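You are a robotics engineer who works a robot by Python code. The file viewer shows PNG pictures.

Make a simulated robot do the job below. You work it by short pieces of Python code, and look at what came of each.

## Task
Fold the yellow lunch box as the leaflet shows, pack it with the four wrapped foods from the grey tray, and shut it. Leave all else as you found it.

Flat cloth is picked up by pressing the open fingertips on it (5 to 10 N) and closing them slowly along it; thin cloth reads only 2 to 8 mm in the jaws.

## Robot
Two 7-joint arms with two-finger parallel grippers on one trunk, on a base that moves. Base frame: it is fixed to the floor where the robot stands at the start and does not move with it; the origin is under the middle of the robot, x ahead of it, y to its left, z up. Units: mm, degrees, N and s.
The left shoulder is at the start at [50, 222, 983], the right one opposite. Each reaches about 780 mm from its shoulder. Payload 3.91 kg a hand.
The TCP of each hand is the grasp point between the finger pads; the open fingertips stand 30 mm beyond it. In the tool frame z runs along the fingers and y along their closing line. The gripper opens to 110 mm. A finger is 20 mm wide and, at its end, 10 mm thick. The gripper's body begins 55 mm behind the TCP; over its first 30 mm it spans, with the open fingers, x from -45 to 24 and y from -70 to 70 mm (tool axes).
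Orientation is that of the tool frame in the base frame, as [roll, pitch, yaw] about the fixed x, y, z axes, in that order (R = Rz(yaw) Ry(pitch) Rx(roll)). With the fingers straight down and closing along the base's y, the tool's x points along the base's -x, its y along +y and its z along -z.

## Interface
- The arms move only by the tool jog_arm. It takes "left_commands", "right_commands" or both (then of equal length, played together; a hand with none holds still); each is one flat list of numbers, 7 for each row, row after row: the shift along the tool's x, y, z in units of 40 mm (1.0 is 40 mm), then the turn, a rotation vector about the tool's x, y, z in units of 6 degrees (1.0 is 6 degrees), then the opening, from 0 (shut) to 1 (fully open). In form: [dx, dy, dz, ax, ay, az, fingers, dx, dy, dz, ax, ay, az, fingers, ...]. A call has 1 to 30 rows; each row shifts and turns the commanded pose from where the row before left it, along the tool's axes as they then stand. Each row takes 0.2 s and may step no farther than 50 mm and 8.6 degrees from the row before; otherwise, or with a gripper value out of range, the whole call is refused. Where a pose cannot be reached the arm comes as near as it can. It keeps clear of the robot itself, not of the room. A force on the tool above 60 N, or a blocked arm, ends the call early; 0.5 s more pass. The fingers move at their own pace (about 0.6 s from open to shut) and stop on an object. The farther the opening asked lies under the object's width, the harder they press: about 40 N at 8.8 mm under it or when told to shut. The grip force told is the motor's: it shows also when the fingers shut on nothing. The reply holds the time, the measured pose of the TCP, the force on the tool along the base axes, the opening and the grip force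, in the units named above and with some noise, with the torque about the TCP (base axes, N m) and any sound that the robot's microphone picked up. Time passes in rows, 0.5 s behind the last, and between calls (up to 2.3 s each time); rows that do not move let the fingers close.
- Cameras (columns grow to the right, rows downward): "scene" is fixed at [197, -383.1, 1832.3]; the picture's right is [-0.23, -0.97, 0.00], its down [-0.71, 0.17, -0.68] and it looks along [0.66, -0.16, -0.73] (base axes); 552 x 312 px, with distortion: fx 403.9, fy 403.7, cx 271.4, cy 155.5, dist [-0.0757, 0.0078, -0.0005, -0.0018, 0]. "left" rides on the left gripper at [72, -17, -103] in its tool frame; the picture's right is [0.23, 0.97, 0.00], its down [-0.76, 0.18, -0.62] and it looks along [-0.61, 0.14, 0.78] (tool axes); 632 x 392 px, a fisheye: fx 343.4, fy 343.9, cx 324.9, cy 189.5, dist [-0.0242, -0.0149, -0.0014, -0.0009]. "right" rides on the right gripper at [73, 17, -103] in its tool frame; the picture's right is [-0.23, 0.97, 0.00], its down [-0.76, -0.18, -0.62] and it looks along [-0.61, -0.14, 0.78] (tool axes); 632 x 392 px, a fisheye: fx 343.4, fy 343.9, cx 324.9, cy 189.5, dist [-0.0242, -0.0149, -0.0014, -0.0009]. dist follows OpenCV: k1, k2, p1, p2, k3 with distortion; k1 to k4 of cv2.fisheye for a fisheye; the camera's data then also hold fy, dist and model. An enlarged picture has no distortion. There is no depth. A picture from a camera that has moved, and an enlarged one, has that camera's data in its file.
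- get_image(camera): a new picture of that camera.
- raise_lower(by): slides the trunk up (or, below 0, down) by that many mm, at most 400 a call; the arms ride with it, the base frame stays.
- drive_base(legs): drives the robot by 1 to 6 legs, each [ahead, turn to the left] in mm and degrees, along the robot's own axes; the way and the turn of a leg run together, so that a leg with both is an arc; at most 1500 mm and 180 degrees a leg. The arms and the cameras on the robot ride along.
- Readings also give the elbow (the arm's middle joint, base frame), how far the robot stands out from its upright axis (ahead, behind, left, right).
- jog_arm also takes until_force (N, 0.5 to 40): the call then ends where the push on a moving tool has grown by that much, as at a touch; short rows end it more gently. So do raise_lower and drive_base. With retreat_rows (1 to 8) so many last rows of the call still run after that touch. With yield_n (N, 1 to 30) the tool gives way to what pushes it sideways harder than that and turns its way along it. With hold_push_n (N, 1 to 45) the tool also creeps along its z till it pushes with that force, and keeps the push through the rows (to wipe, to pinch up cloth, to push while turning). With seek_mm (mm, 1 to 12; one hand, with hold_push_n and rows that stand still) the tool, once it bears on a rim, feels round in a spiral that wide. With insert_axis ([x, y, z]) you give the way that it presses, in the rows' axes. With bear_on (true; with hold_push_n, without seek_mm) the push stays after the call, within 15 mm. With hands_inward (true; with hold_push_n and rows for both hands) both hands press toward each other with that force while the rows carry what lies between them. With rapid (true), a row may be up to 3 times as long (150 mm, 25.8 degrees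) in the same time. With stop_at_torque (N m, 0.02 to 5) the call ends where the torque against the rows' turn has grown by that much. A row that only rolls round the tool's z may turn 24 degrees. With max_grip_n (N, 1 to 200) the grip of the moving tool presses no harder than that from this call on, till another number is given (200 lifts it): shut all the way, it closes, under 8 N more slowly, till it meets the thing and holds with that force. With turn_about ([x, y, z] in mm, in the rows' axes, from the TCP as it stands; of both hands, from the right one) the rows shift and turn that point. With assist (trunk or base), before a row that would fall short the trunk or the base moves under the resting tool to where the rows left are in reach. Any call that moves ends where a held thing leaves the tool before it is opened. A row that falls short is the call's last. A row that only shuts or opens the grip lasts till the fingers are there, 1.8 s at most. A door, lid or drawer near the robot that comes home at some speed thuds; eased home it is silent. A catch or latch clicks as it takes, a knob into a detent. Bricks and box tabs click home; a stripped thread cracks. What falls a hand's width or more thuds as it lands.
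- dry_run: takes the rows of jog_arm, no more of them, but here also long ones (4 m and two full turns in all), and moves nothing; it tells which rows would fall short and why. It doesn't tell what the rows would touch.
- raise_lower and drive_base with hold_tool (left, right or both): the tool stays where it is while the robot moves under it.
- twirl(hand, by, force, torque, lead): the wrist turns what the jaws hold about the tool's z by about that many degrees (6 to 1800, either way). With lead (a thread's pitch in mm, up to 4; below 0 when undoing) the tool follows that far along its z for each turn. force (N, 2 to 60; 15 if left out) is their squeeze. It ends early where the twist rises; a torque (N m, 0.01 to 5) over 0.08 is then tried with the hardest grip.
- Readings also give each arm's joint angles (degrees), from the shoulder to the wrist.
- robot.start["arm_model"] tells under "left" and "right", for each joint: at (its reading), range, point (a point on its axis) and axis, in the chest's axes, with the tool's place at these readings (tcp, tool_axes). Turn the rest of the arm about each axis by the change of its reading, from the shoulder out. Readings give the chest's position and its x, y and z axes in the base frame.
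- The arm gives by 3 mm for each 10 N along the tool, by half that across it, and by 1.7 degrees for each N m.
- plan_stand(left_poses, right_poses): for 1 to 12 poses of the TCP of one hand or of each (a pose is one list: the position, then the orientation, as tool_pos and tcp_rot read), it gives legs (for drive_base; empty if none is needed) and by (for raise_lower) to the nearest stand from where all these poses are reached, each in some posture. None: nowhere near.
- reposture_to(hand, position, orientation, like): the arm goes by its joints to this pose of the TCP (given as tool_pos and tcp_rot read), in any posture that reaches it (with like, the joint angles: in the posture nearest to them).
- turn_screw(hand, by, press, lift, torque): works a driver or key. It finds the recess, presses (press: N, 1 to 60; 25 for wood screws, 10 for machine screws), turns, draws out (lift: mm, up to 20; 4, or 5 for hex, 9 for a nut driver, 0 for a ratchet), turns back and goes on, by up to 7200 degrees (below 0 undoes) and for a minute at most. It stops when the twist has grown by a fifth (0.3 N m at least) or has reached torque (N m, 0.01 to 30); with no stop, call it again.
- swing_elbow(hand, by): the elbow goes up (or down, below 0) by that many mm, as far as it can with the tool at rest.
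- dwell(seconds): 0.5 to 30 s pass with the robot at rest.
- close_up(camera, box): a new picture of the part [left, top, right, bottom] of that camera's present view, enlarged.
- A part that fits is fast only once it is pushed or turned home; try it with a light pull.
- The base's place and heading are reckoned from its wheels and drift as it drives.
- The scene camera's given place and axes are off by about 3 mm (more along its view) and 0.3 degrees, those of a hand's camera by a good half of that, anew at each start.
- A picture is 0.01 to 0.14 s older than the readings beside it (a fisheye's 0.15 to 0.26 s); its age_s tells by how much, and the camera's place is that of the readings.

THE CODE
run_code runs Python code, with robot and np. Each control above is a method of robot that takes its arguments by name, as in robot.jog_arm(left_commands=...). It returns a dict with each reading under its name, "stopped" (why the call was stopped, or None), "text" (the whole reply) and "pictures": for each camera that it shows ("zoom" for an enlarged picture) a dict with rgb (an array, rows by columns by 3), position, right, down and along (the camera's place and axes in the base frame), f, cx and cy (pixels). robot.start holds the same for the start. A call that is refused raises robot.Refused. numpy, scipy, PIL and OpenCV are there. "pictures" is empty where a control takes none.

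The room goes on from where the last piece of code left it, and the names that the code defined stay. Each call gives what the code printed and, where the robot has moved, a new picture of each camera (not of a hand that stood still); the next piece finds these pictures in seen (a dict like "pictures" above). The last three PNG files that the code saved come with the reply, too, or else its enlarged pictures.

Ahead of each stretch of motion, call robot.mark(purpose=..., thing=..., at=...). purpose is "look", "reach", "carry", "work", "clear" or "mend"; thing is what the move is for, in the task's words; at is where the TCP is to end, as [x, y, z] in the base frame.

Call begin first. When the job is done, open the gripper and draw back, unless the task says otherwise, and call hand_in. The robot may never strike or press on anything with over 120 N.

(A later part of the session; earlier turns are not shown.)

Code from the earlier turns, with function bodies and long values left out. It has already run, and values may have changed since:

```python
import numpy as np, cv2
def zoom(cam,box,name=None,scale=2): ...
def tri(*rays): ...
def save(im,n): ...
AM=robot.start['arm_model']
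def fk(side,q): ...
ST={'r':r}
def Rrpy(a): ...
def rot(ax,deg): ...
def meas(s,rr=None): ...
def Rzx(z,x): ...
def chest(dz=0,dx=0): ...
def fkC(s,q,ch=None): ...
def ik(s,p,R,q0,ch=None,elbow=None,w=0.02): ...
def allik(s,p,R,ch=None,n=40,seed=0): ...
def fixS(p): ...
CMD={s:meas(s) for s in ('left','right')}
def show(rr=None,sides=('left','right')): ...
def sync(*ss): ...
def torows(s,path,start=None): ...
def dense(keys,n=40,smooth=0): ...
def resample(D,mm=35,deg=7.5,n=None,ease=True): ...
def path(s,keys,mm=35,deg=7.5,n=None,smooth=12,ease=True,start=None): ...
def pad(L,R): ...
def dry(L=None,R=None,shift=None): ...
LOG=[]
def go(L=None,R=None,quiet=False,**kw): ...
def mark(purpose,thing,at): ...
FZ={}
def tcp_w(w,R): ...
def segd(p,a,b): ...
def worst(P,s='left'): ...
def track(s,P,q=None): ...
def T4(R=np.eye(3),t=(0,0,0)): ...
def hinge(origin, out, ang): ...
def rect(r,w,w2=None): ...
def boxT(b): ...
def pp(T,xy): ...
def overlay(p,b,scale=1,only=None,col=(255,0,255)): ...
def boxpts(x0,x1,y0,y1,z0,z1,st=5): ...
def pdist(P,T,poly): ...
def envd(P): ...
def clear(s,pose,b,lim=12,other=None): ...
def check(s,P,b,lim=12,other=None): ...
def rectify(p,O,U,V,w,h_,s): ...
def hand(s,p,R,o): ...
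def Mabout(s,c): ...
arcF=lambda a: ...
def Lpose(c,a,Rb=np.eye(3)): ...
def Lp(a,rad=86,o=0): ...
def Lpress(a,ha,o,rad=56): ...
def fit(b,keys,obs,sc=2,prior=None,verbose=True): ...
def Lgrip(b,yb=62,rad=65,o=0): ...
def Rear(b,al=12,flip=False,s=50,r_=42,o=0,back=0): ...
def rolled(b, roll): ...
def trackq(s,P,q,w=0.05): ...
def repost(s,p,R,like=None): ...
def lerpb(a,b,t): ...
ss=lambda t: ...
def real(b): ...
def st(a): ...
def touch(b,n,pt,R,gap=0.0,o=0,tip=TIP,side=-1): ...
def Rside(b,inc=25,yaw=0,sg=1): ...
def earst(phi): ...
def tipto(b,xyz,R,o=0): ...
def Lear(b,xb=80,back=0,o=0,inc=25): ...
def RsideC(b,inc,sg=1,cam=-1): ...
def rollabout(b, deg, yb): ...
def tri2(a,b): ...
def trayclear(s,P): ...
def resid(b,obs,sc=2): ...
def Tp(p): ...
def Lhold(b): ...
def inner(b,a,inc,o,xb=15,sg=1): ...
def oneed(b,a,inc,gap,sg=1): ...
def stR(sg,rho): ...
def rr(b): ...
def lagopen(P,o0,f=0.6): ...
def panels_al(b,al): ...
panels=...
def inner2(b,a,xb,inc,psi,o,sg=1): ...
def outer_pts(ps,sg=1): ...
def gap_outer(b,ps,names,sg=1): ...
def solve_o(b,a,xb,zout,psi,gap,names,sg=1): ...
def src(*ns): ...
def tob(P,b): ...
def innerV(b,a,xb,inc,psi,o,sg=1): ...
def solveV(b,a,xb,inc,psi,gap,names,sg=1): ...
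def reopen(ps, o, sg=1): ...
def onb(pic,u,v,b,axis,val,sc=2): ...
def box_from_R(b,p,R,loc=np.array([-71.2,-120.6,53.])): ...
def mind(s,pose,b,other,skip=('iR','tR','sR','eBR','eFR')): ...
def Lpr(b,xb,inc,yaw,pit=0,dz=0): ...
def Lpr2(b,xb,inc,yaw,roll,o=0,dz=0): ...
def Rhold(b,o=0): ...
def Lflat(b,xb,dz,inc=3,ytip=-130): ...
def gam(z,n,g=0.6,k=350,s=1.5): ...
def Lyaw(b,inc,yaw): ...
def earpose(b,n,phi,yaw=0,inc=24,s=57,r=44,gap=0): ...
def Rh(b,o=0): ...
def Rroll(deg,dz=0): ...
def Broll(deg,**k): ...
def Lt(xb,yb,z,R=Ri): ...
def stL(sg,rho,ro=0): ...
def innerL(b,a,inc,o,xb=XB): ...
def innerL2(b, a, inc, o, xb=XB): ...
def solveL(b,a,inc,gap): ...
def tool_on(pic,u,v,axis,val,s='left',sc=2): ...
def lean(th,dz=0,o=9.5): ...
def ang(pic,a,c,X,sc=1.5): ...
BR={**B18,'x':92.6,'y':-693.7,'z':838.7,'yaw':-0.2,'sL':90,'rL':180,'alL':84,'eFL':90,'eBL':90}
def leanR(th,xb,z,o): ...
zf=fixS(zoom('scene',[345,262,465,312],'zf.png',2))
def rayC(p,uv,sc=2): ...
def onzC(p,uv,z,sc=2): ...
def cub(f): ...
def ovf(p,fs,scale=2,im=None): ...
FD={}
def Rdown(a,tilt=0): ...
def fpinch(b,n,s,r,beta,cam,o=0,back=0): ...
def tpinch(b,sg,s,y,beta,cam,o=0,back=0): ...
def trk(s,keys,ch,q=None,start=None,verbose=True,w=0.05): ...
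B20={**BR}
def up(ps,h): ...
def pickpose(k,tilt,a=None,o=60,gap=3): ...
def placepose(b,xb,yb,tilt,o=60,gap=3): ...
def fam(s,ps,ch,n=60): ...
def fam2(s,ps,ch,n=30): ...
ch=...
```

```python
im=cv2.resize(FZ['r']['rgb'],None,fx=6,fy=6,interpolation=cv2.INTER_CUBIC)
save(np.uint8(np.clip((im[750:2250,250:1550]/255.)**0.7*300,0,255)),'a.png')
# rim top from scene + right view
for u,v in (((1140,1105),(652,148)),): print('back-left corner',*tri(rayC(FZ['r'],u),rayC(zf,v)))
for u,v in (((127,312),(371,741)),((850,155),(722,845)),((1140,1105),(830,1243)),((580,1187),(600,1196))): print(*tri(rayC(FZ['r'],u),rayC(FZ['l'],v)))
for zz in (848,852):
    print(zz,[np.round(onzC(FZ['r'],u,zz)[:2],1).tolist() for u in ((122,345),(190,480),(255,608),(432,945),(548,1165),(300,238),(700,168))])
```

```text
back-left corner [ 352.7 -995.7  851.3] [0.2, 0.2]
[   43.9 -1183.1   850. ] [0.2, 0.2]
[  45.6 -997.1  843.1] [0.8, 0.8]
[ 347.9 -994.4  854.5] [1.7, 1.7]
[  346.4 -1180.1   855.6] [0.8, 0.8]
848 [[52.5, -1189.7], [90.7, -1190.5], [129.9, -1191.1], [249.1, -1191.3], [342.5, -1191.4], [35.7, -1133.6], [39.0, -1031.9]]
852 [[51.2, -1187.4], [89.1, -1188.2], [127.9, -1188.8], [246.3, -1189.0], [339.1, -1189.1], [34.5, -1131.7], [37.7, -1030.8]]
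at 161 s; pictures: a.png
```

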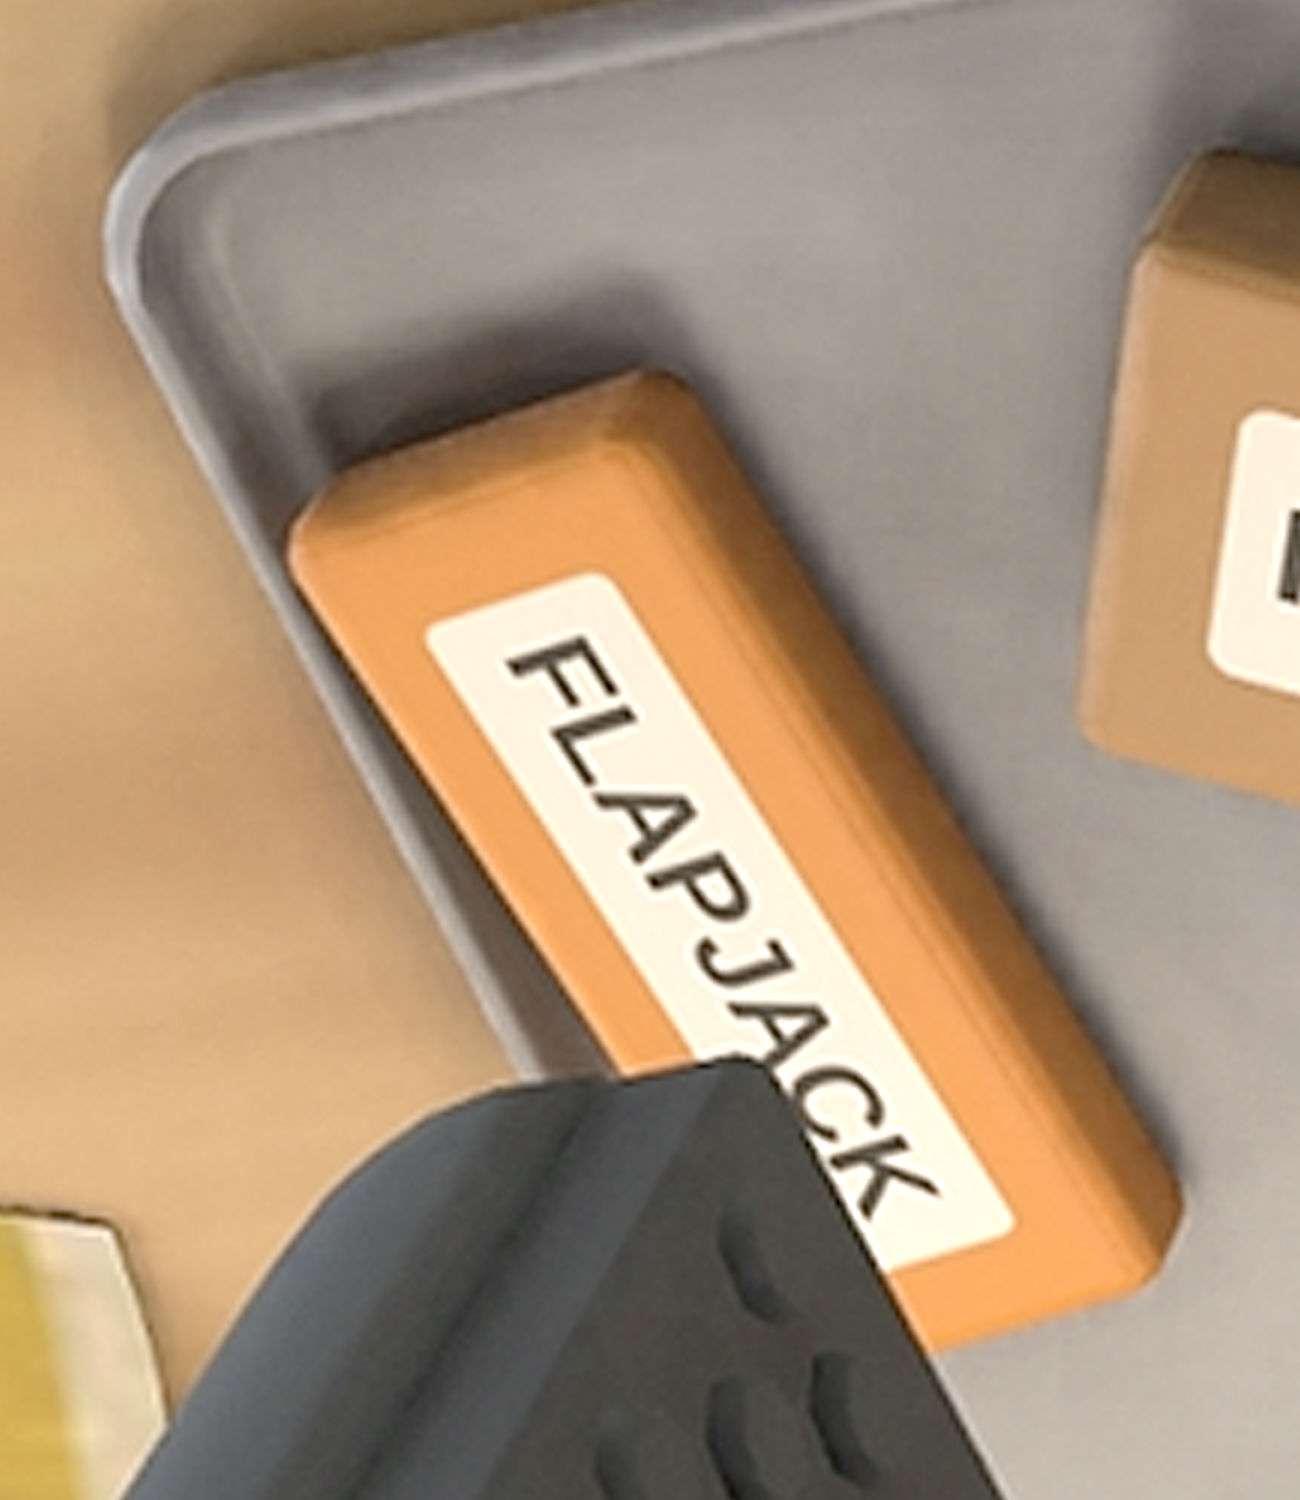

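```python
def Rcam(h,lean=0):
    """fingers down, camera toward heading h; lean>0: the wrist leans away from the camera side"""
    u=np.array([np.cos(np.radians(h)),np.sin(np.radians(h)),0]); t=np.radians(lean)
    return Rzx(u*np.sin(t)+np.array([0,0,-np.cos(t)]),u)
def gp(xy,zfloor,h,lean,o,gap=3):
    R=Rcam(h,lean); return (np.array([xy[0],xy[1],zfloor+gap+10*abs(np.sin(np.radians(lean)))])-30*R[:,2],R,o)
def bxy(b,x,y): return (boxT(b)@[x,y,0,1])[:2]
G={'pie':(90,0,104),'flap':(90,0,104),'chick':(0,15,72),'cheese':(-90,22,82)}
PL={'pie':(0,-40,90),'flap':(0,-84,90),'chick':(10,64,0),'cheese':(0,10.5,90)}
def pk(k): f=FD[k]; return gp((f['x'],f['y']),f['z'],f['a']+G[k][0],G[k][1],G[k][2])
def pl(k,b): return gp(bxy(b,*PL[k][:2]),b['z']+1.4,PL[k][2]+b['yaw'],G[k][1],G[k][2]-6)
q=None; cur=None
for ks,dx in ((('pie','flap'),0),(('chick','cheese'),80)):
    keys=[('lift',(meas('right')[0]+[-30,0,90],meas('right')[1],30))] if q is None else []
    for k in ks:
        p=pk(k); t=pl(k,B20); keys+=[(k+'^',up(p,90)),(k,p),('box^',up(t,100)),('box',t),('box^',up(t,90))]
        check('right',[t],B20,15)
    o=trk('right',keys,chest(0,dx),q=q,start=cur); q=o[-1][3]; cur=keys[-1][1]
qR_end,curR=q,cur
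for dx,dz in ((0,0),(0,80),(0,160),(-30,160)):
  for be in (20,35):
    print('--',dx,dz,be)
    for s,n in (('right','dR'),('left','dL')):
        keys=[('d0',fpinch(B20,n,42,108,be,1))]+[(f'd{d}',fpinch({**B20,n:d},n,42,108,be,1)) for d in (30,60,92)]+[(f'l{l}',fpinch({**B20,n:90,'lid':l},n,42,108,be,1)) for l in (20,35,45)]
        o=trk(s,keys,chest(dz,dx),q=qR_end if s=='right' else None,start=curR if s=='right' else None,verbose=False)
        print(s[0],' '.join(f'{n}:{e:.0f}/{m:.0f}' for n,e,m,q,E in o),np.round(o[0][3]).astype(int).tolist(),np.round(o[3][3]).astype(int).tolist(),np.round(o[-1][3]).astype(int).tolist())
```

```text
0 [  92. -734.  873.] f+/base:4 f+/table:6 f-/base:4 f-/table:6
0 [  92. -778.  873.] f+/base:4 f+/table:6 f-/base:4 f-/table:6
lift     e   0.0 marg   16 [98, 57, -86, 128, -109, 87, -107] [ -148. -1081.  1097.]
pie^     e   0.0 marg   13 [100, 64, -88, 73, -89, 102, -140] [ -178. -1102.  1096.]
pie      e   0.0 marg   18 [90, 66, -92, 76, -90, 89, -140] [ -183. -1106.  1070.]
box^     e   0.0 marg   19 [103, 30, -91, 89, -79, 96, -29] [ -66. -973. 1130.]
box      e   0.0 marg   23 [94, 31, -97, 92, -86, 85, -28] [ -62. -977. 1087.]
box^     e   0.0 marg   21 [103, 31, -93, 89, -79, 94, -29] [ -67. -974. 1130.]
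flap^    e   0.0 marg   16 [105, 60, -98, 48, -88, 99, -107] [ -161. -1089.  1110.]
flap     e   0.0 marg   20 [93, 62, -98, 52, -86, 87, -105] [ -166. -1095.  1076.]
box^     e   0.0 marg   20 [105, 37, -93, 92, -78, 95, -34] [  -84. -1004.  1132.]
box      e   0.0 marg   23 [95, 38, -99, 94, -86, 84, -33] [  -80. -1008.  1090.]
box^     e   0.0 marg   21 [104, 38, -95, 92, -78, 94, -34] [  -84. -1005.  1130.]
0 [  95. -630.  875.] f+/base:4 f+/table:6 f-/base:4 f-/eFL:4 f-/eBL:9 f-/sL:7 f-/tL:1 f-/iL:1 f-/table:6 body/eFL:6 body/sL:5 body/tL:4 body/iL:4
0 [  93. -694.  875.] f+/base:4 f+/table:6 f-/base:4 f-/table:6
chick^   e   0.0 marg   22 [101, 61, -93, 57, -78, 90, -50] [  -82. -1091.  1102.]
chick    e   0.0 marg   29 [90, 62, -93, 59, -77, 78, -51] [  -86. -1096.  1070.]
box^     e   0.0 marg   25 [107, 19, -91, 108, -88, 90, 90] [  28. -918. 1154.]
box      e   0.0 marg   28 [98, 19, -100, 111, -101, 81, 95] [  39. -914. 1107.]
box^     e   0.0 marg   27 [107, 19, -93, 109, -88, 88, 91] [  27. -918. 1155.]
cheese^  e   0.0 marg   28 [99, 49, -93, 43, -90, 76, 2] [  -36. -1052.  1103.]
cheese   e   0.0 marg   43 [89, 51, -92, 46, -90, 65, 4] [  -39. -1057.  1065.]
box^     e   0.0 marg   32 [97, 43, -82, 112, -74, 79, -18] [  -16. -1029.  1100.]
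box      e   0.0 marg   30 [86, 44, -89, 114, -86, 69, -20] [  -17. -1033.  1055.]
box^     e   0.0 marg   30 [95, 43, -83, 113, -75, 78, -18] [  -16. -1029.  1095.]
-- 0 0 20
r d0:0/9 d30:0/14 d60:0/23 d92:0/23 l20:0/26 l35:0/8 l45:0/0 [104, 30, -85, 42, -69, 106, -69] [116, 39, -96, 87, -82, 92, 52] [104, 60, -103, 144, -147, 83, 93]
l d0:0/15 d30:0/9 d60:19/0 d92:129/0 l20:133/0 l35:138/0 l45:0/3 [105, 9, -89, 33, 116, -100, 119] [135, 3, -147, 62, 164, -66, 172] [35, -3, -44, 129, 161, 110, 32]
-- 0 0 35
r d0:0/12 d30:0/20 d60:0/36 d92:0/28 l20:0/14 l35:0/0 l45:18/0 [99, 35, -78, 42, -61, 103, -71] [111, 46, -90, 104, -98, 87, 62] [132, 34, -147, 144, -164, 83, 133]
l d0:0/22 d30:0/7 d60:24/0 d92:132/0 l20:134/0 l35:130/0 l45:0/12 [101, 18, -83, 42, 123, -93, 120] [143, 12, -147, 86, 164, -37, 172] [30, 6, -52, 132, 150, 94, 41]
-- 0 80 20
r d0:0/18 d30:0/22 d60:0/32 d92:0/29 l20:0/21 l35:0/7 l45:1/0 [96, 35, -85, 52, -71, 97, -68] [104, 42, -94, 94, -91, 86, 56] [121, 42, -145, 141, -164, 75, 125]
l d0:0/24 d30:0/7 d60:25/0 d92:128/0 l20:131/0 l35:132/0 l45:0/2 [97, 14, -88, 45, 112, -91, 122] [129, 8, -147, 74, 164, -49, 172] [30, 10, -53, 127, 162, 99, 48]
-- 0 80 35
r d0:0/20 d30:0/29 d60:0/40 d92:0/32 l20:0/12 l35:8/0 l45:34/0 [90, 39, -79, 49, -62, 95, -73] [98, 48, -88, 109, -110, 83, 66] [117, 24, -147, 140, -164, 95, 142]
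l d0:0/30 d30:0/6 d60:31/0 d92:130/0 l20:130/0 l35:0/2 l45:0/18 [92, 22, -83, 50, 119, -85, 119] [133, 16, -147, 92, 164, -22, 172] [15, 9, -53, 126, 141, 78, 47]
-- 0 160 20
r d0:0/26 d30:0/31 d60:0/40 d92:0/34 l20:0/22 l35:0/2 l45:24/0 [87, 37, -86, 54, -73, 89, -70] [93, 43, -93, 97, -101, 81, 59] [110, 30, -147, 133, -164, 79, 135]
l d0:0/26 d30:0/7 d60:31/0 d92:124/0 l20:125/0 l35:119/0 l45:0/13 [88, 16, -86, 48, 106, -85, 121] [120, 10, -147, 78, 164, -36, 172] [12, 7, -48, 120, 151, 80, 44]
-- 0 160 35
r d0:0/27 d30:0/36 d60:0/39 d92:0/34 l20:0/7 l35:30/0 l45:52/0 [82, 39, -79, 50, -63, 88, -77] [85, 48, -87, 110, -121, 79, 68] [102, 17, -147, 129, -164, 100, 146]
l d0:0/27 d30:0/8 d60:37/0 d92:125/0 l20:124/0 l35:0/8 l45:0/27 [83, 22, -81, 51, 114, -80, 115] [121, 17, -147, 94, 164, -8, 172] [5, 11, -51, 117, 132, 64, 57]
-- -30 160 20
r d0:0/23 d30:0/29 d60:0/39 d92:0/36 l20:0/29 l35:0/5 l45:21/0 [88, 27, -86, 36, -73, 92, -78] [93, 39, -94, 88, -100, 79, 54] [110, 30, -147, 127, -164, 73, 133]
l d0:0/22 d30:0/13 d60:22/0 d92:119/0 l20:119/0 l35:117/0 l45:0/11 [88, 4, -84, 24, 105, -89, 109] [116, 7, -147, 67, 164, -43, 172] [14, 5, -44, 115, 153, 77, 42]
-- -30 160 35
r d0:0/23 d30:0/33 d60:0/47 d92:0/39 l20:0/10 l35:28/0 l45:52/0 [84, 29, -79, 29, -65, 92, -86] [86, 45, -88, 103, -120, 76, 65] [103, 18, -147, 124, -164, 93, 144]
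l d0:0/27 d30:0/13 d60:29/0 d92:120/0 l20:119/0 l35:0/1 l45:0/27 [84, 12, -79, 30, 113, -85, 106] [119, 14, -147, 86, 164, -13, 172] [14, 13, -54, 112, 137, 66, 61]
at 161 s; pictures: none, as the robot has not moved
```

```python
for dx,dz in ((0,0),(0,80),(20,80)):
    be=20; print('--',dx,dz,be)
    for s,n,cam in (('right','dR',1),('left','dL',-1)):
        keys=[('d0',fpinch(B20,n,42,108,be,cam))]+[(f'd{d}',fpinch({**B20,n:d},n,42,108,be,cam)) for d in (30,60,92)]+[(f'l{l}',fpinch({**B20,n:90,'lid':l},n,42,108,be,cam)) for l in (20,32)]
        bb={**B20,'dL':88,'dR':88,'lid':32}
        if s=='right':
            keys+=[('out',fpinch(bb,n,42,108,be,cam,back=45)),('tpre',tpinch(bb,-1,37,96,90,1,back=40)),('t0',tpinch(bb,-1,37,96,90,1))]
            keys+=[(f't{t}',tpinch({**bb,'tuck':t,'lid':l},-1,37,96,90,1)) for t,l in ((30,42),(60,52),(93,62),(93,75))]
        o=trk(s,keys,chest(dz,dx),q=qR_end if s=='right' else None,start=curR if s=='right' else None,verbose=(dx==0))
        if dx: print(s[0],' '.join(f'{n}:{e:.0f}/{m:.0f}' for n,e,m,q,E in o))
```

```text
-- 0 0 20
d0       e   0.0 marg    9 [104, 30, -85, 42, -69, 106, -69] [ -67. -971. 1138.]
d30      e   0.0 marg   14 [107, 42, -88, 69, -70, 94, -27] [ -102. -1026.  1140.]
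d60      e   0.0 marg   23 [112, 45, -92, 84, -77, 89, 13] [ -115. -1036.  1153.]
d92      e   0.0 marg   23 [116, 39, -96, 87, -82, 92, 52] [ -104. -1010.  1174.]
l20      e   0.0 marg   26 [116, 52, -97, 118, -102, 81, 69] [ -144. -1064.  1153.]
l32      e   0.0 marg   11 [112, 57, -98, 133, -121, 80, 81] [ -158. -1081.  1134.]
out      e   0.0 marg    6 [117, 60, -94, 138, -113, 84, 79] [ -174. -1089.  1144.]
tpre     e   0.0 marg    4 [84, 68, -79, 83, -4, 74, -112] [ -192. -1111.  1059.]
t0       e   0.0 marg   48 [84, 66, -79, 88, -5, 67, -112] [ -182. -1105.  1058.]
t30      e   0.0 marg   18 [70, 72, -69, 98, -7, 63, -154] [ -217. -1120.  1038.]
t60      e   0.0 marg    1 [21, 48, -4, 102, -44, 76, -170] [ -231. -1062.   889.]
t93      e  76.4 marg    0 [27, 5, 30, 111, -79, 115, -172] [-176. -878.  816.]
t93      e 127.2 marg    0 [24, 5, 30, 117, -79, 115, -172] [-191. -880.  807.]
d0       e   0.0 marg   14 [104, 9, -85, 33, 113, -101, -60] [ -55. -369. 1145.]
d30      e   0.0 marg   19 [106, 21, -86, 63, 109, -90, -16] [ -71. -307. 1151.]
d60      e   0.0 marg   27 [110, 21, -90, 75, 102, -86, 24] [ -77. -307. 1168.]
d92      e   0.0 marg   25 [114, 12, -94, 73, 99, -90, 60] [ -73. -350. 1188.]
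l20      e   0.0 marg   31 [115, 22, -97, 105, 79, -81, 83] [ -88. -301. 1190.]
l32      e   0.0 marg   25 [114, 23, -100, 119, 62, -83, 98] [ -87. -296. 1183.]
-- 0 80 20
d0       e   0.0 marg   18 [96, 35, -85, 52, -71, 97, -68] [ -72. -994. 1177.]
d30      e   0.0 marg   22 [98, 46, -87, 76, -75, 86, -27] [ -106. -1041.  1181.]
d60      e   0.0 marg   32 [101, 48, -91, 90, -84, 82, 15] [ -115. -1049.  1191.]
d92      e   0.0 marg   29 [104, 42, -94, 94, -91, 86, 56] [  -97. -1023.  1208.]
l20      e   0.0 marg   21 [102, 54, -96, 123, -116, 78, 74] [ -136. -1070.  1186.]
l32      e   0.0 marg    9 [96, 58, -99, 135, -138, 78, 86] [ -148. -1083.  1164.]
out      e   0.0 marg    2 [100, 61, -96, 142, -132, 82, 84] [ -164. -1093.  1175.]
tpre     e   0.0 marg    1 [69, 66, -73, 81, -7, 74, -121] [ -193. -1107.  1105.]
t0       e   0.0 marg   48 [68, 64, -73, 86, -8, 67, -121] [ -183. -1102.  1101.]
t30      e   0.0 marg    9 [52, 69, -61, 95, -11, 65, -163] [ -218. -1114.  1081.]
t60      e   0.0 marg    0 [15, 26, 10, 97, -63, 94, -172] [-238. -978.  898.]
t93      e 119.6 marg    0 [20, 5, 29, 111, -83, 115, -172] [-211. -878.  877.]
t93      e 172.0 marg    0 [17, 6, 28, 116, -84, 115, -172] [-224. -882.  873.]
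d0       e   0.0 marg   24 [97, 14, -88, 45, 112, -91, -58] [ -52. -340. 1187.]
d30      e   0.0 marg   28 [99, 24, -90, 70, 105, -80, -15] [ -69. -291. 1195.]
d60      e   0.0 marg   36 [103, 24, -94, 82, 97, -78, 27] [ -71. -294. 1211.]
d92      e   0.0 marg   31 [106, 15, -97, 80, 92, -84, 65] [ -61. -338. 1228.]
l20      e   0.0 marg   35 [106, 22, -101, 109, 67, -79, 89] [ -72. -300. 1224.]
l32      e   0.0 marg   24 [103, 22, -105, 120, 48, -83, 103] [ -67. -300. 1207.]
-- 20 80 20
r d0:0/19 d30:0/23 d60:0/32 d92:0/28 l20:0/17 l32:0/5 out:7/0 tpre:14/0 t0:0/43 t30:0/1 t60:0/1 t93:115/0 t93:168/0
l d0:0/26 d30:0/30 d60:0/37 d92:0/31 l20:0/31 l32:0/20
at 161 s; pictures: none, as the robot has not moved
```

```python
PL={'pie':(0,76,90),'flap':(0,-80,90),'chick':(10,-26,0),'cheese':(0,26,90)}
pR,RR=meas('right'); pL,RL=meas('left')
print(CMD['right'][0]-pR,CMD['left'][0]-pL)
RR0=CMD['right'][1]; RL0=CMD['left'][1]
r0=np.array([pR[0]+1,CMD['right'][0][1],pR[2]+1.5]); l0=np.array([CMD['left'][0][0],CMD['left'][0][1],pL[2]+1])
print(r0,l0)
PR=[((CMD['right'][0]+r0)/2,RR0,3),(r0,RR0,3),(r0,RR0,34),(r0+[0,0,3],RR0,34)]
PLh=[(CMD['left'][0],RL0,6.3),(l0,RL0,6.3),(l0,RL0,34),(l0+[0,0,3],RL0,34)]
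DX=80
tgtR=up(pk('chick'),95); tgtR=(tgtR[0]-[DX,0,0],tgtR[1],tgtR[2])
Rd0=fpinch(B20,'dL',42,108,20,-1)[1]
kR=[(r0+[-25,0,88],RR0,34),(np.array([55,-960,990.]),Rcam(125,-12),55),tgtR]
kL=[(l0+[-25,0,88],RL0,34),(np.array([90,-420,1060.]),Rd0,40)]
A=path('right',kR,mm=40,deg=8.2,start=PR[-1],smooth=10); Bp=path('left',kL,mm=30,deg=7.5,start=PLh[-1],smooth=10,n=len(A))
PR+=A; PLh+=Bp; print(len(PR),len(PLh))
check('right',PR[4:],B20,10); check('left',PLh[4:],{**B20,'y':-697,'x':94},10)
print(worst(PLh),trayclear('right',PR))
dry(L=PLh,R=PR)
```

```text
[  1.9  -0.1 -22.1] [ 3.2 -0.3 -3.3]
[  82.4 -814.5  880.7] [  88.2 -575.8  882.4]
24 24
(-195, 178) [np.float64(101.5), np.float64(101.5)]
dry: every row is in reach
at 161 s; pictures: scene
```

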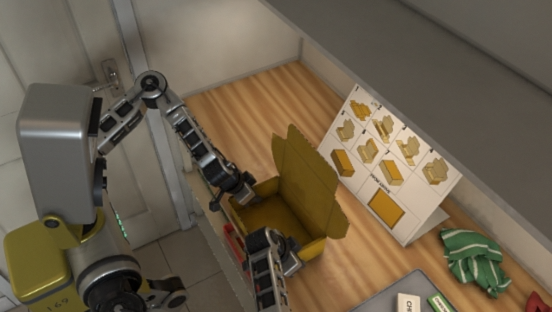

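```python
mark('reach','wrapped chicken on the grey tray',tgtR[0])
rr=go(L=PLh,R=PR)
```

```text
t 166.7 stopped None
L p [  90.8 -422.5 1059. ] err [ 0.8 -2.5 -1. ] [ 0.9  0.2 -0.1] F [ 0.4 -0.   0.2] T [-0.03, -0.02, 0.0] open 39.8 0.0 
   q [113, 42, -94, 78, 123, -97, -50] elbow [-128. -214. 1160.]
R p [  152.4 -1083.8   969.4] err [-1.4  2.  -1.2] [-0.2  0.2 -0.3] F [0.5 0.4 0.5] T [0.0, -0.02, -0.01] open 72.3 0.1 
   q [94, 61, -78, 59, -85, 94, -47] elbow [ -160. -1094.  1083.]
  > left joints allow a turn about the tool's z of: [130.0, -240.0]
  > right joints allow a turn about the tool's z of: [220.0, -120.0]
  > stops so far: 1, the hardest at 67 N
at 167 s; pictures: scene, right, left
```

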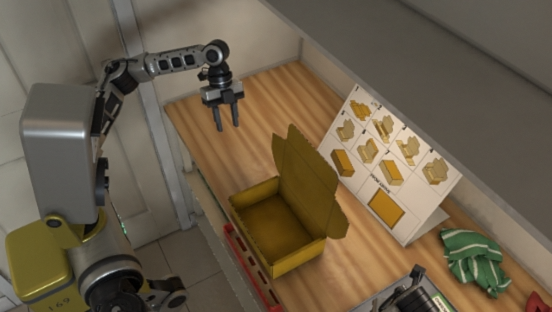

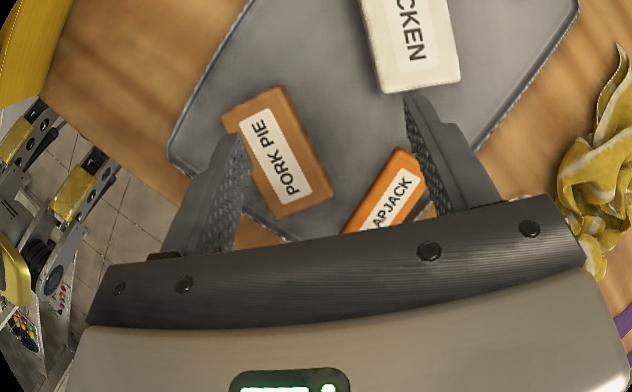

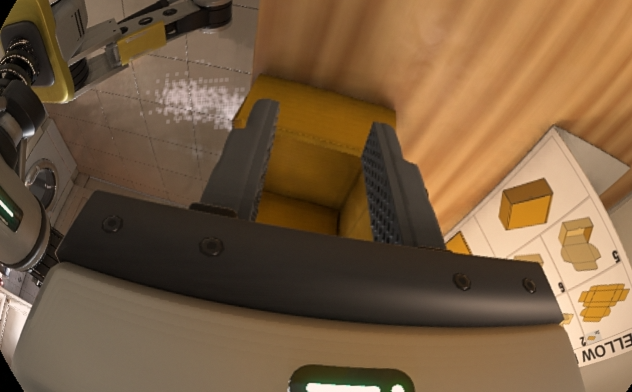

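```python
S1=dict(seen)
z=fixS(zoom('scene',[205,110,375,290])); ZS1=z
im=overlay(z,B20,2.4); save(np.uint8(np.clip((im/255.)**0.75*300,0,255)),'a.png')
save(ovf(seen['right'],FD.values(),2.2),'b.png')
zl=zoom('left',[0,0,260,160],'c.png',2)
```

```text
at 167 s; pictures: a.png, b.png, c.png
```

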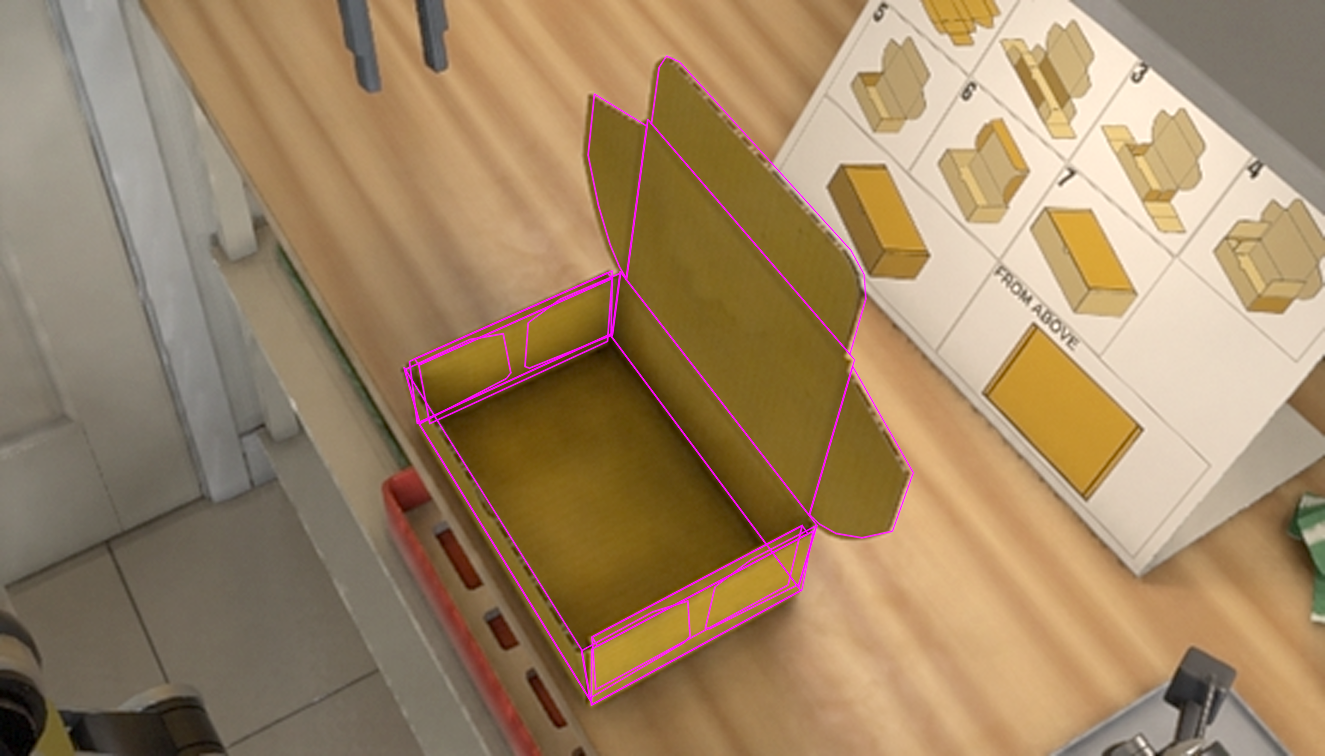

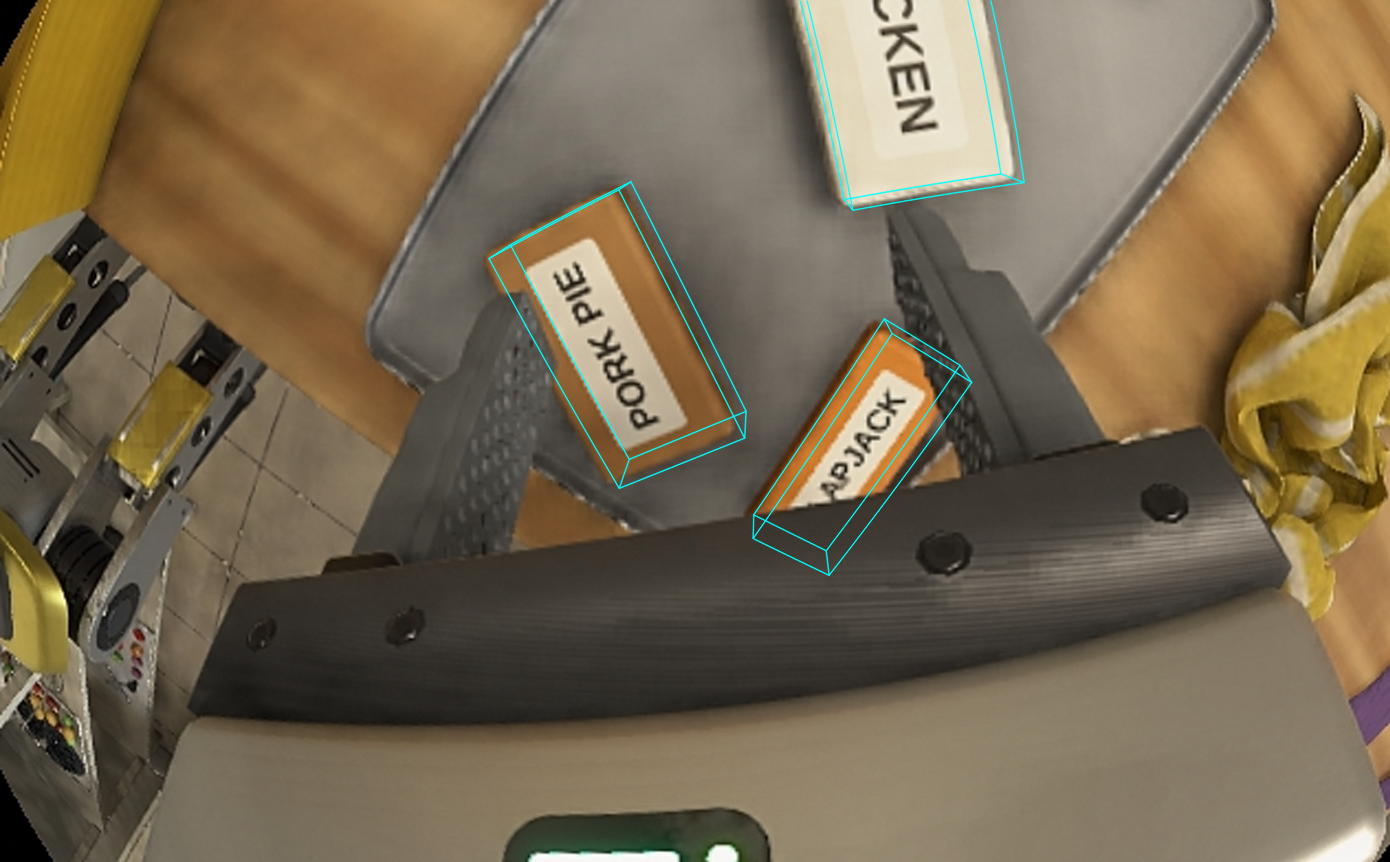

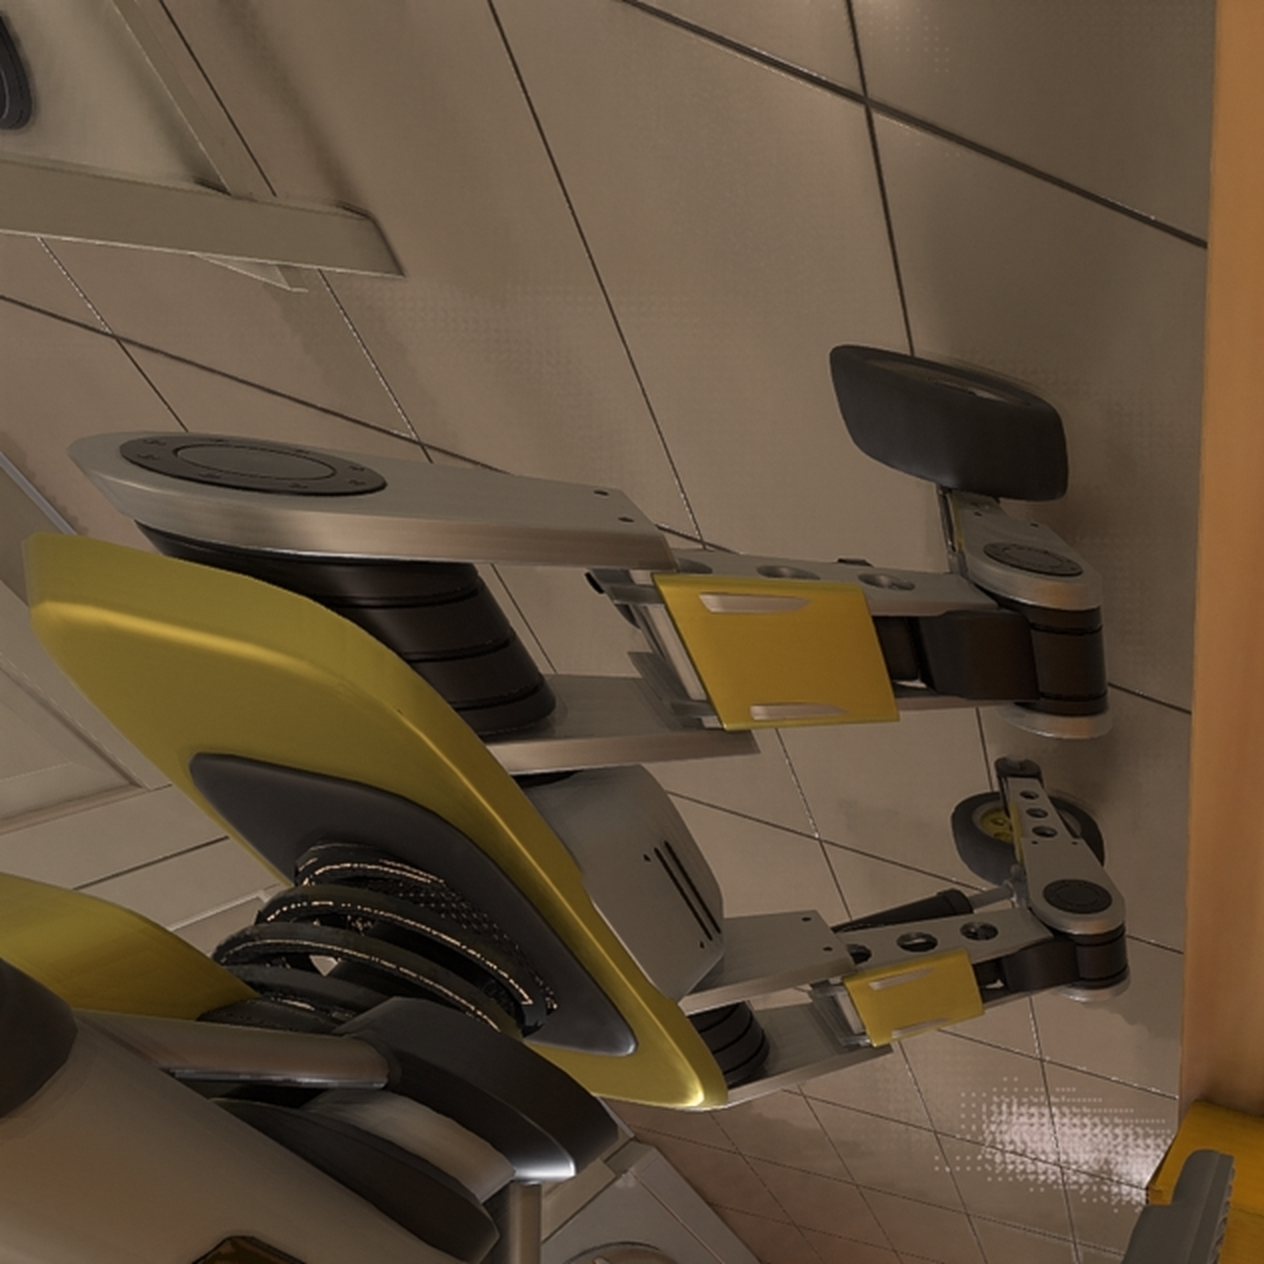

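```python
mark('reach','wrapped chicken on the grey tray',up(pk('chick'),95)[0])
ST['r']=robot.drive_base(legs=[[80,0]]); LOG.append(ST['r']['text']); sync(); show()
print([l for l in ST['r']['text'].split('\n') if l.startswith(('robot x','trunk','chest'))])
pr=robot.get_image(camera='right')['pictures']['right']; S2r=pr
save(ovf(pr,FD.values(),2.2),'a.png')
```

```text
t 168.0 stopped None
L p [ 168.5 -419.6 1059.4] err [0. 0. 0.] [0. 0. 0.] F [-0.1  0.3  0. ] T [0.0, 0.0, -0.01] open 39.8 0.1 
   q [113, 42, -94, 78, 123, -97, -50] elbow [ -53. -209. 1159.]
R p [  232.1 -1079.8   969.9] err [0. 0. 0.] [0. 0. 0.] F [-0.8 -0.6  0.3] T [-0.02, 0.02, 0.0] open 72.3 0.1 
   q [94, 61, -78, 59, -85, 94, -47] elbow [  -77. -1089.  1087.]
  > stops so far: 1, the hardest at 67 N
['trunk travel left (down, up): [-310.0, 172.0]', 'robot x, y, heading: [761.0, -137.1, -72.7]', 'chest position: [761.6, -137.2, 1067.2]', 'chest axes: [[0.2978, -0.9546, -0.0004], [0.9546, 0.2978, 0.0], [0.0001, -0.0004, 1.0]]']
at 168 s; pictures: scene, right, left, a.png
```

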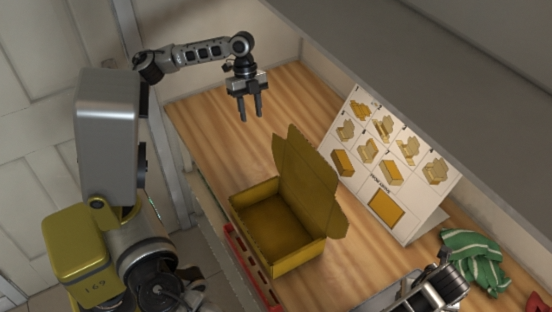

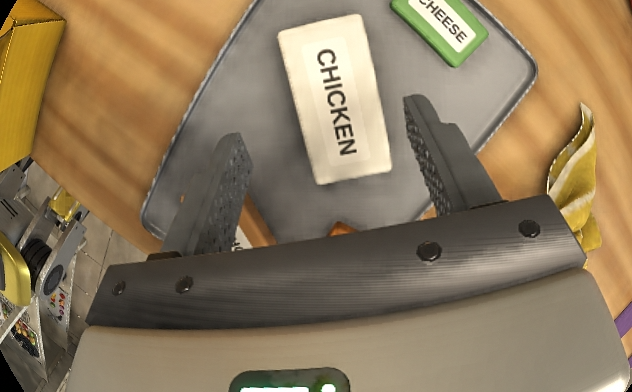

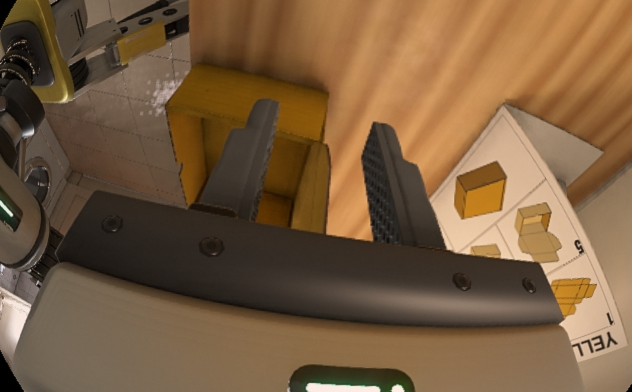

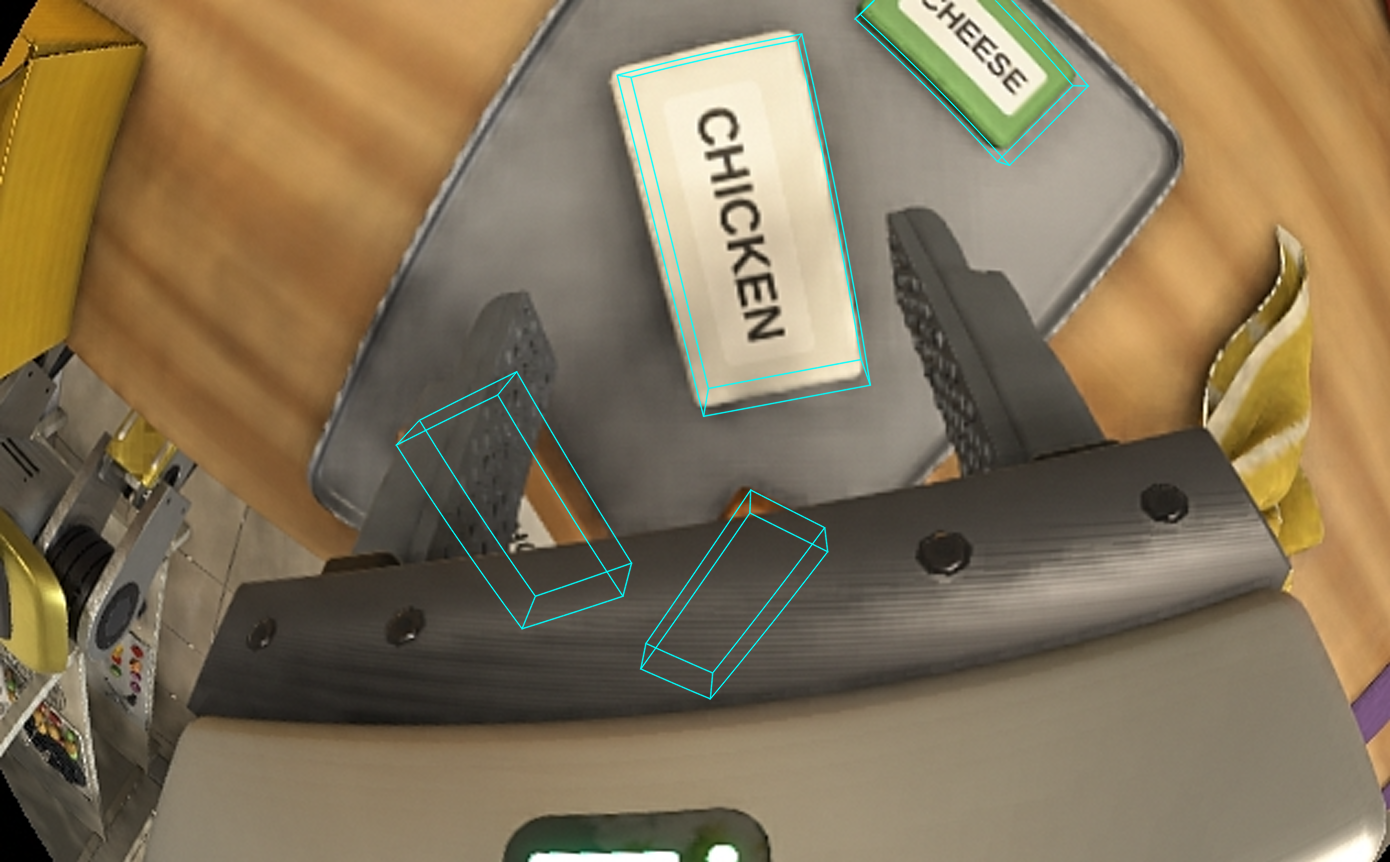

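```python
for k in FD: FD[k]['y']+=1.3; FD[k]['x']+=0.3
def pk(k,gap=4): f=FD[k]; return gp((f['x'],f['y']),f['z'],f['a']+G[k][0],G[k][1],G[k][2],gap)
t=pk('chick')
P=path('right',[up(t,45),t],mm=24,smooth=10)
P+=[(t[0],t[1],0)]
mark('reach','wrapped chicken on the grey tray',t[0])
rr=go(R=P,max_grip_n=15)
```

```text
t 171.3 stopped None
L p [ 168.7 -419.5 1059.6] err [0.2 0.  0.2] [0. 0. 0.] F [ 0.6  0.8 -0.5] T [-0.0, -0.01, 0.01] open 39.8 0.0 
   q [113, 42, -94, 78, 123, -97, -50] elbow [ -49. -212. 1161.]
R p [  233.4 -1083.9   877.8] err [-0.7  0.5  1.2] [ 0.1 -0.1 -0.2] F [ 0.2 -0.2  0.7] T [0.0, -0.02, -0.04] open 55.7 11.6 
   q [83, 63, -79, 60, -84, 82, -50] elbow [  -87. -1096.  1051.]
  > right joints allow a turn about the tool's z of: [220.0, -120.0]
  > stops so far: 1, the hardest at 67 N
at 171 s; pictures: scene, right
```

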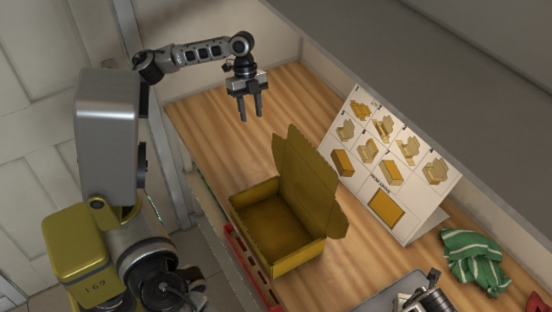

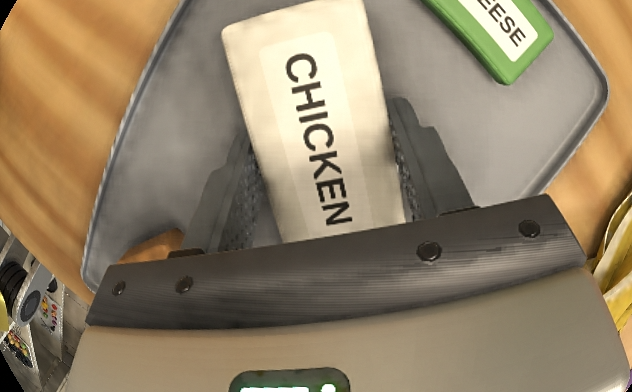

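```python
FD['chick']['W']=56
def held(k,ps=None):
    p,R=(ps or meas('right'))[:2]; f=FD[k]; c,s=np.cos(np.radians(f['a'])),np.sin(np.radians(f['a'])); A=np.array([[c,-s,0],[s,c,0],[0,0,1]])
    V=boxpts(-f['L']/2,f['L']/2,-f['W']/2,f['W']/2,0,f['H'],5)@A.T+[f['x'],f['y'],f['z']]
    return (V-p)@R,(cub(f)-p)@R
def chkheld(Vt,P,b,lim=12):
    PN=panels(b)
    for i,(p,R,o) in enumerate(P):
        V=Vt@R.T+p; o_=[f'{n}:{pdist(V,T,poly).min():.0f}' for n,(T,poly) in PN.items() if pdist(V,T,poly).min()<lim]
        if o_: print('held',i,np.round(p),o_)
def pl(k,b,gap=4): return gp(bxy(b,*PL[k][:2]),b['z']+1.4,PL[k][2]+b['yaw'],G[k][1],0,gap)
HV,HC=held('chick')
t=pk('chick'); q=pl('chick',B20)
P=path('right',[(t[0]+[-15,5,60],t[1],0),(np.array([105,-950,985.]),Rcam(20,15),0),(q[0]+[-5,-45,112],q[1],0),(q[0]+[0,0,85],q[1],0)],mm=38,smooth=14)
print(len(P)); check('right',P,B20,20,other=(*CMD['left'],40)); chkheld(HV,P,B20,20)
dry(R=P)
```

```text
14
held 9 [  96. -840.  987.] ['dR:20']
dry: every row is in reach
at 171 s; pictures: scene
```

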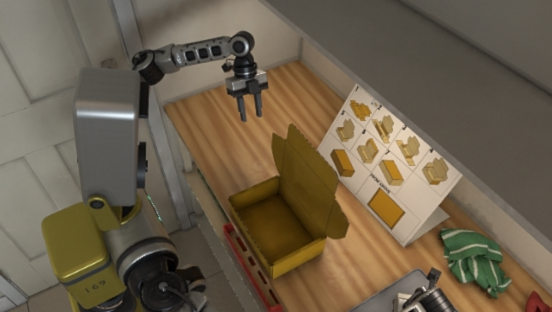

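```python
PL['chick']=(6,-26,0); q=pl('chick',B20)
P=path('right',[(t[0]+[-15,5,60],t[1],0),(np.array([100,-950,985.]),Rcam(20,15),0),(q[0]+[-6,-25,112],q[1],0),(q[0]+[0,0,55],q[1],0),(q[0]+[0,0,8],q[1],0)],mm=36,smooth=14)
P+=[(q[0]+[0,0,2],q[1],0),(q[0],q[1],0)]
check('right',P,B20,10); chkheld(HV,P,B20,14)
mark('carry','wrapped chicken into the lunch box',q[0])
rr=go(R=P)
```

```text
16 [  91. -720.  878.] f+/base:7 f+/table:9 f-/base:7 f-/table:9
17 [  91. -720.  876.] f+/base:5 f+/table:7 f-/base:5 f-/table:7
held 15 [  91. -720.  884.] ['base:8']
held 16 [  91. -720.  878.] ['base:2']
held 17 [  91. -720.  876.] ['base:0']
t 175.1 stopped None
L p [ 168.4 -419.4 1059.9] err [-0.2  0.2  0.5] [-0.1 -0.   0. ] F [ 0.5 -0.5  0.2] T [-0.02, -0.01, 0.0] open 39.8 0.0 
   q [113, 42, -94, 79, 123, -97, -50] elbow [ -52. -207. 1161.]
R p [  91.1 -718.2  876.6] err [0.3 1.5 0.9] [ 0.1 -0.2  0.3] F [-1.  -0.3  3.7] T [0.01, 0.01, -0.02] open 55.7 12.2 
   q [87, 38, -89, 123, -108, 90, 86] elbow [    4. -1008.  1058.]
  > right joints allow a turn about the tool's z of: [90.0, -260.0]
  > stops so far: 1, the hardest at 67 N
at 175 s; pictures: scene, right
```

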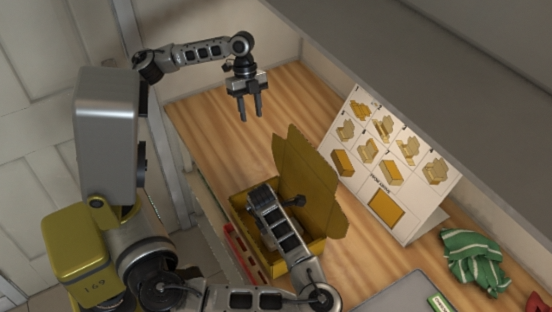

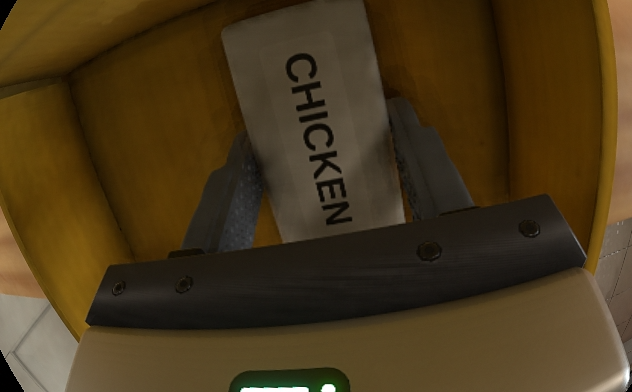

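```python
def boxed(k,HC):
    p,R=meas('right'); V=HC@R.T+p; e=V[1]-V[0]
    return dict(FD[k],x=V[:,0].mean(),y=V[:,1].mean(),z=840.1,a=np.degrees(np.arctan2(e[1],e[0])))
IN={'chick':boxed('chick',HC)}
G['cheese']=(-90,22,86); t=pk('cheese',2.5)
P=[(q[0],q[1],70),(q[0]+[0,0,3],q[1],70)]
P+=path('right',[(q[0]+[-4,0,100],q[1],70),(np.array([110,-930,985.]),Rcam(-3,18),80),(t[0]+[-30,10,60],t[1],86),(t[0]+[-4,0,14],t[1],86)],mm=40,smooth=14,start=P[-1])
check('right',P,B20,14); dry(R=P)
mark('reach','wrapped cheese on the grey tray',t[0])
rr=go(R=P)
save(ovf(robot.get_image(camera='right')['pictures']['right'],[FD['cheese']],2),'a.png')
```

```text
0 [  91. -720.  876.] f+/base:5 f+/table:7 f-/base:5 f-/table:7
1 [  91. -720.  879.] f+/base:8 f+/table:10 f-/base:8 f-/table:10
dry: every row is in reach
t 180.0 stopped None
L p [ 168.6 -419.5 1059.7] err [0.1 0.1 0.3] [-0.1  0.1 -0. ] F [-0.3 -1.   0. ] T [0.02, -0.01, -0.01] open 39.8 0.1 
   q [113, 42, -94, 79, 123, -96, -50] elbow [ -53. -206. 1167.]
R p [  312.8 -1102.    888.6] err [-1.4 -2.4 -0.5] [-0.1 -0.1  0. ] F [ 0.  -0.2 -0.6] T [0.01, 0.02, 0.0] open 86.2 0.1 
   q [83, 52, -78, 49, -99, 70, 5] elbow [  -45. -1064.  1059.]
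  > right joints allow a turn about the tool's z of: [170.0, -170.0]
  > stops so far: 1, the hardest at 67 N
at 180 s; pictures: scene, right, a.png
```

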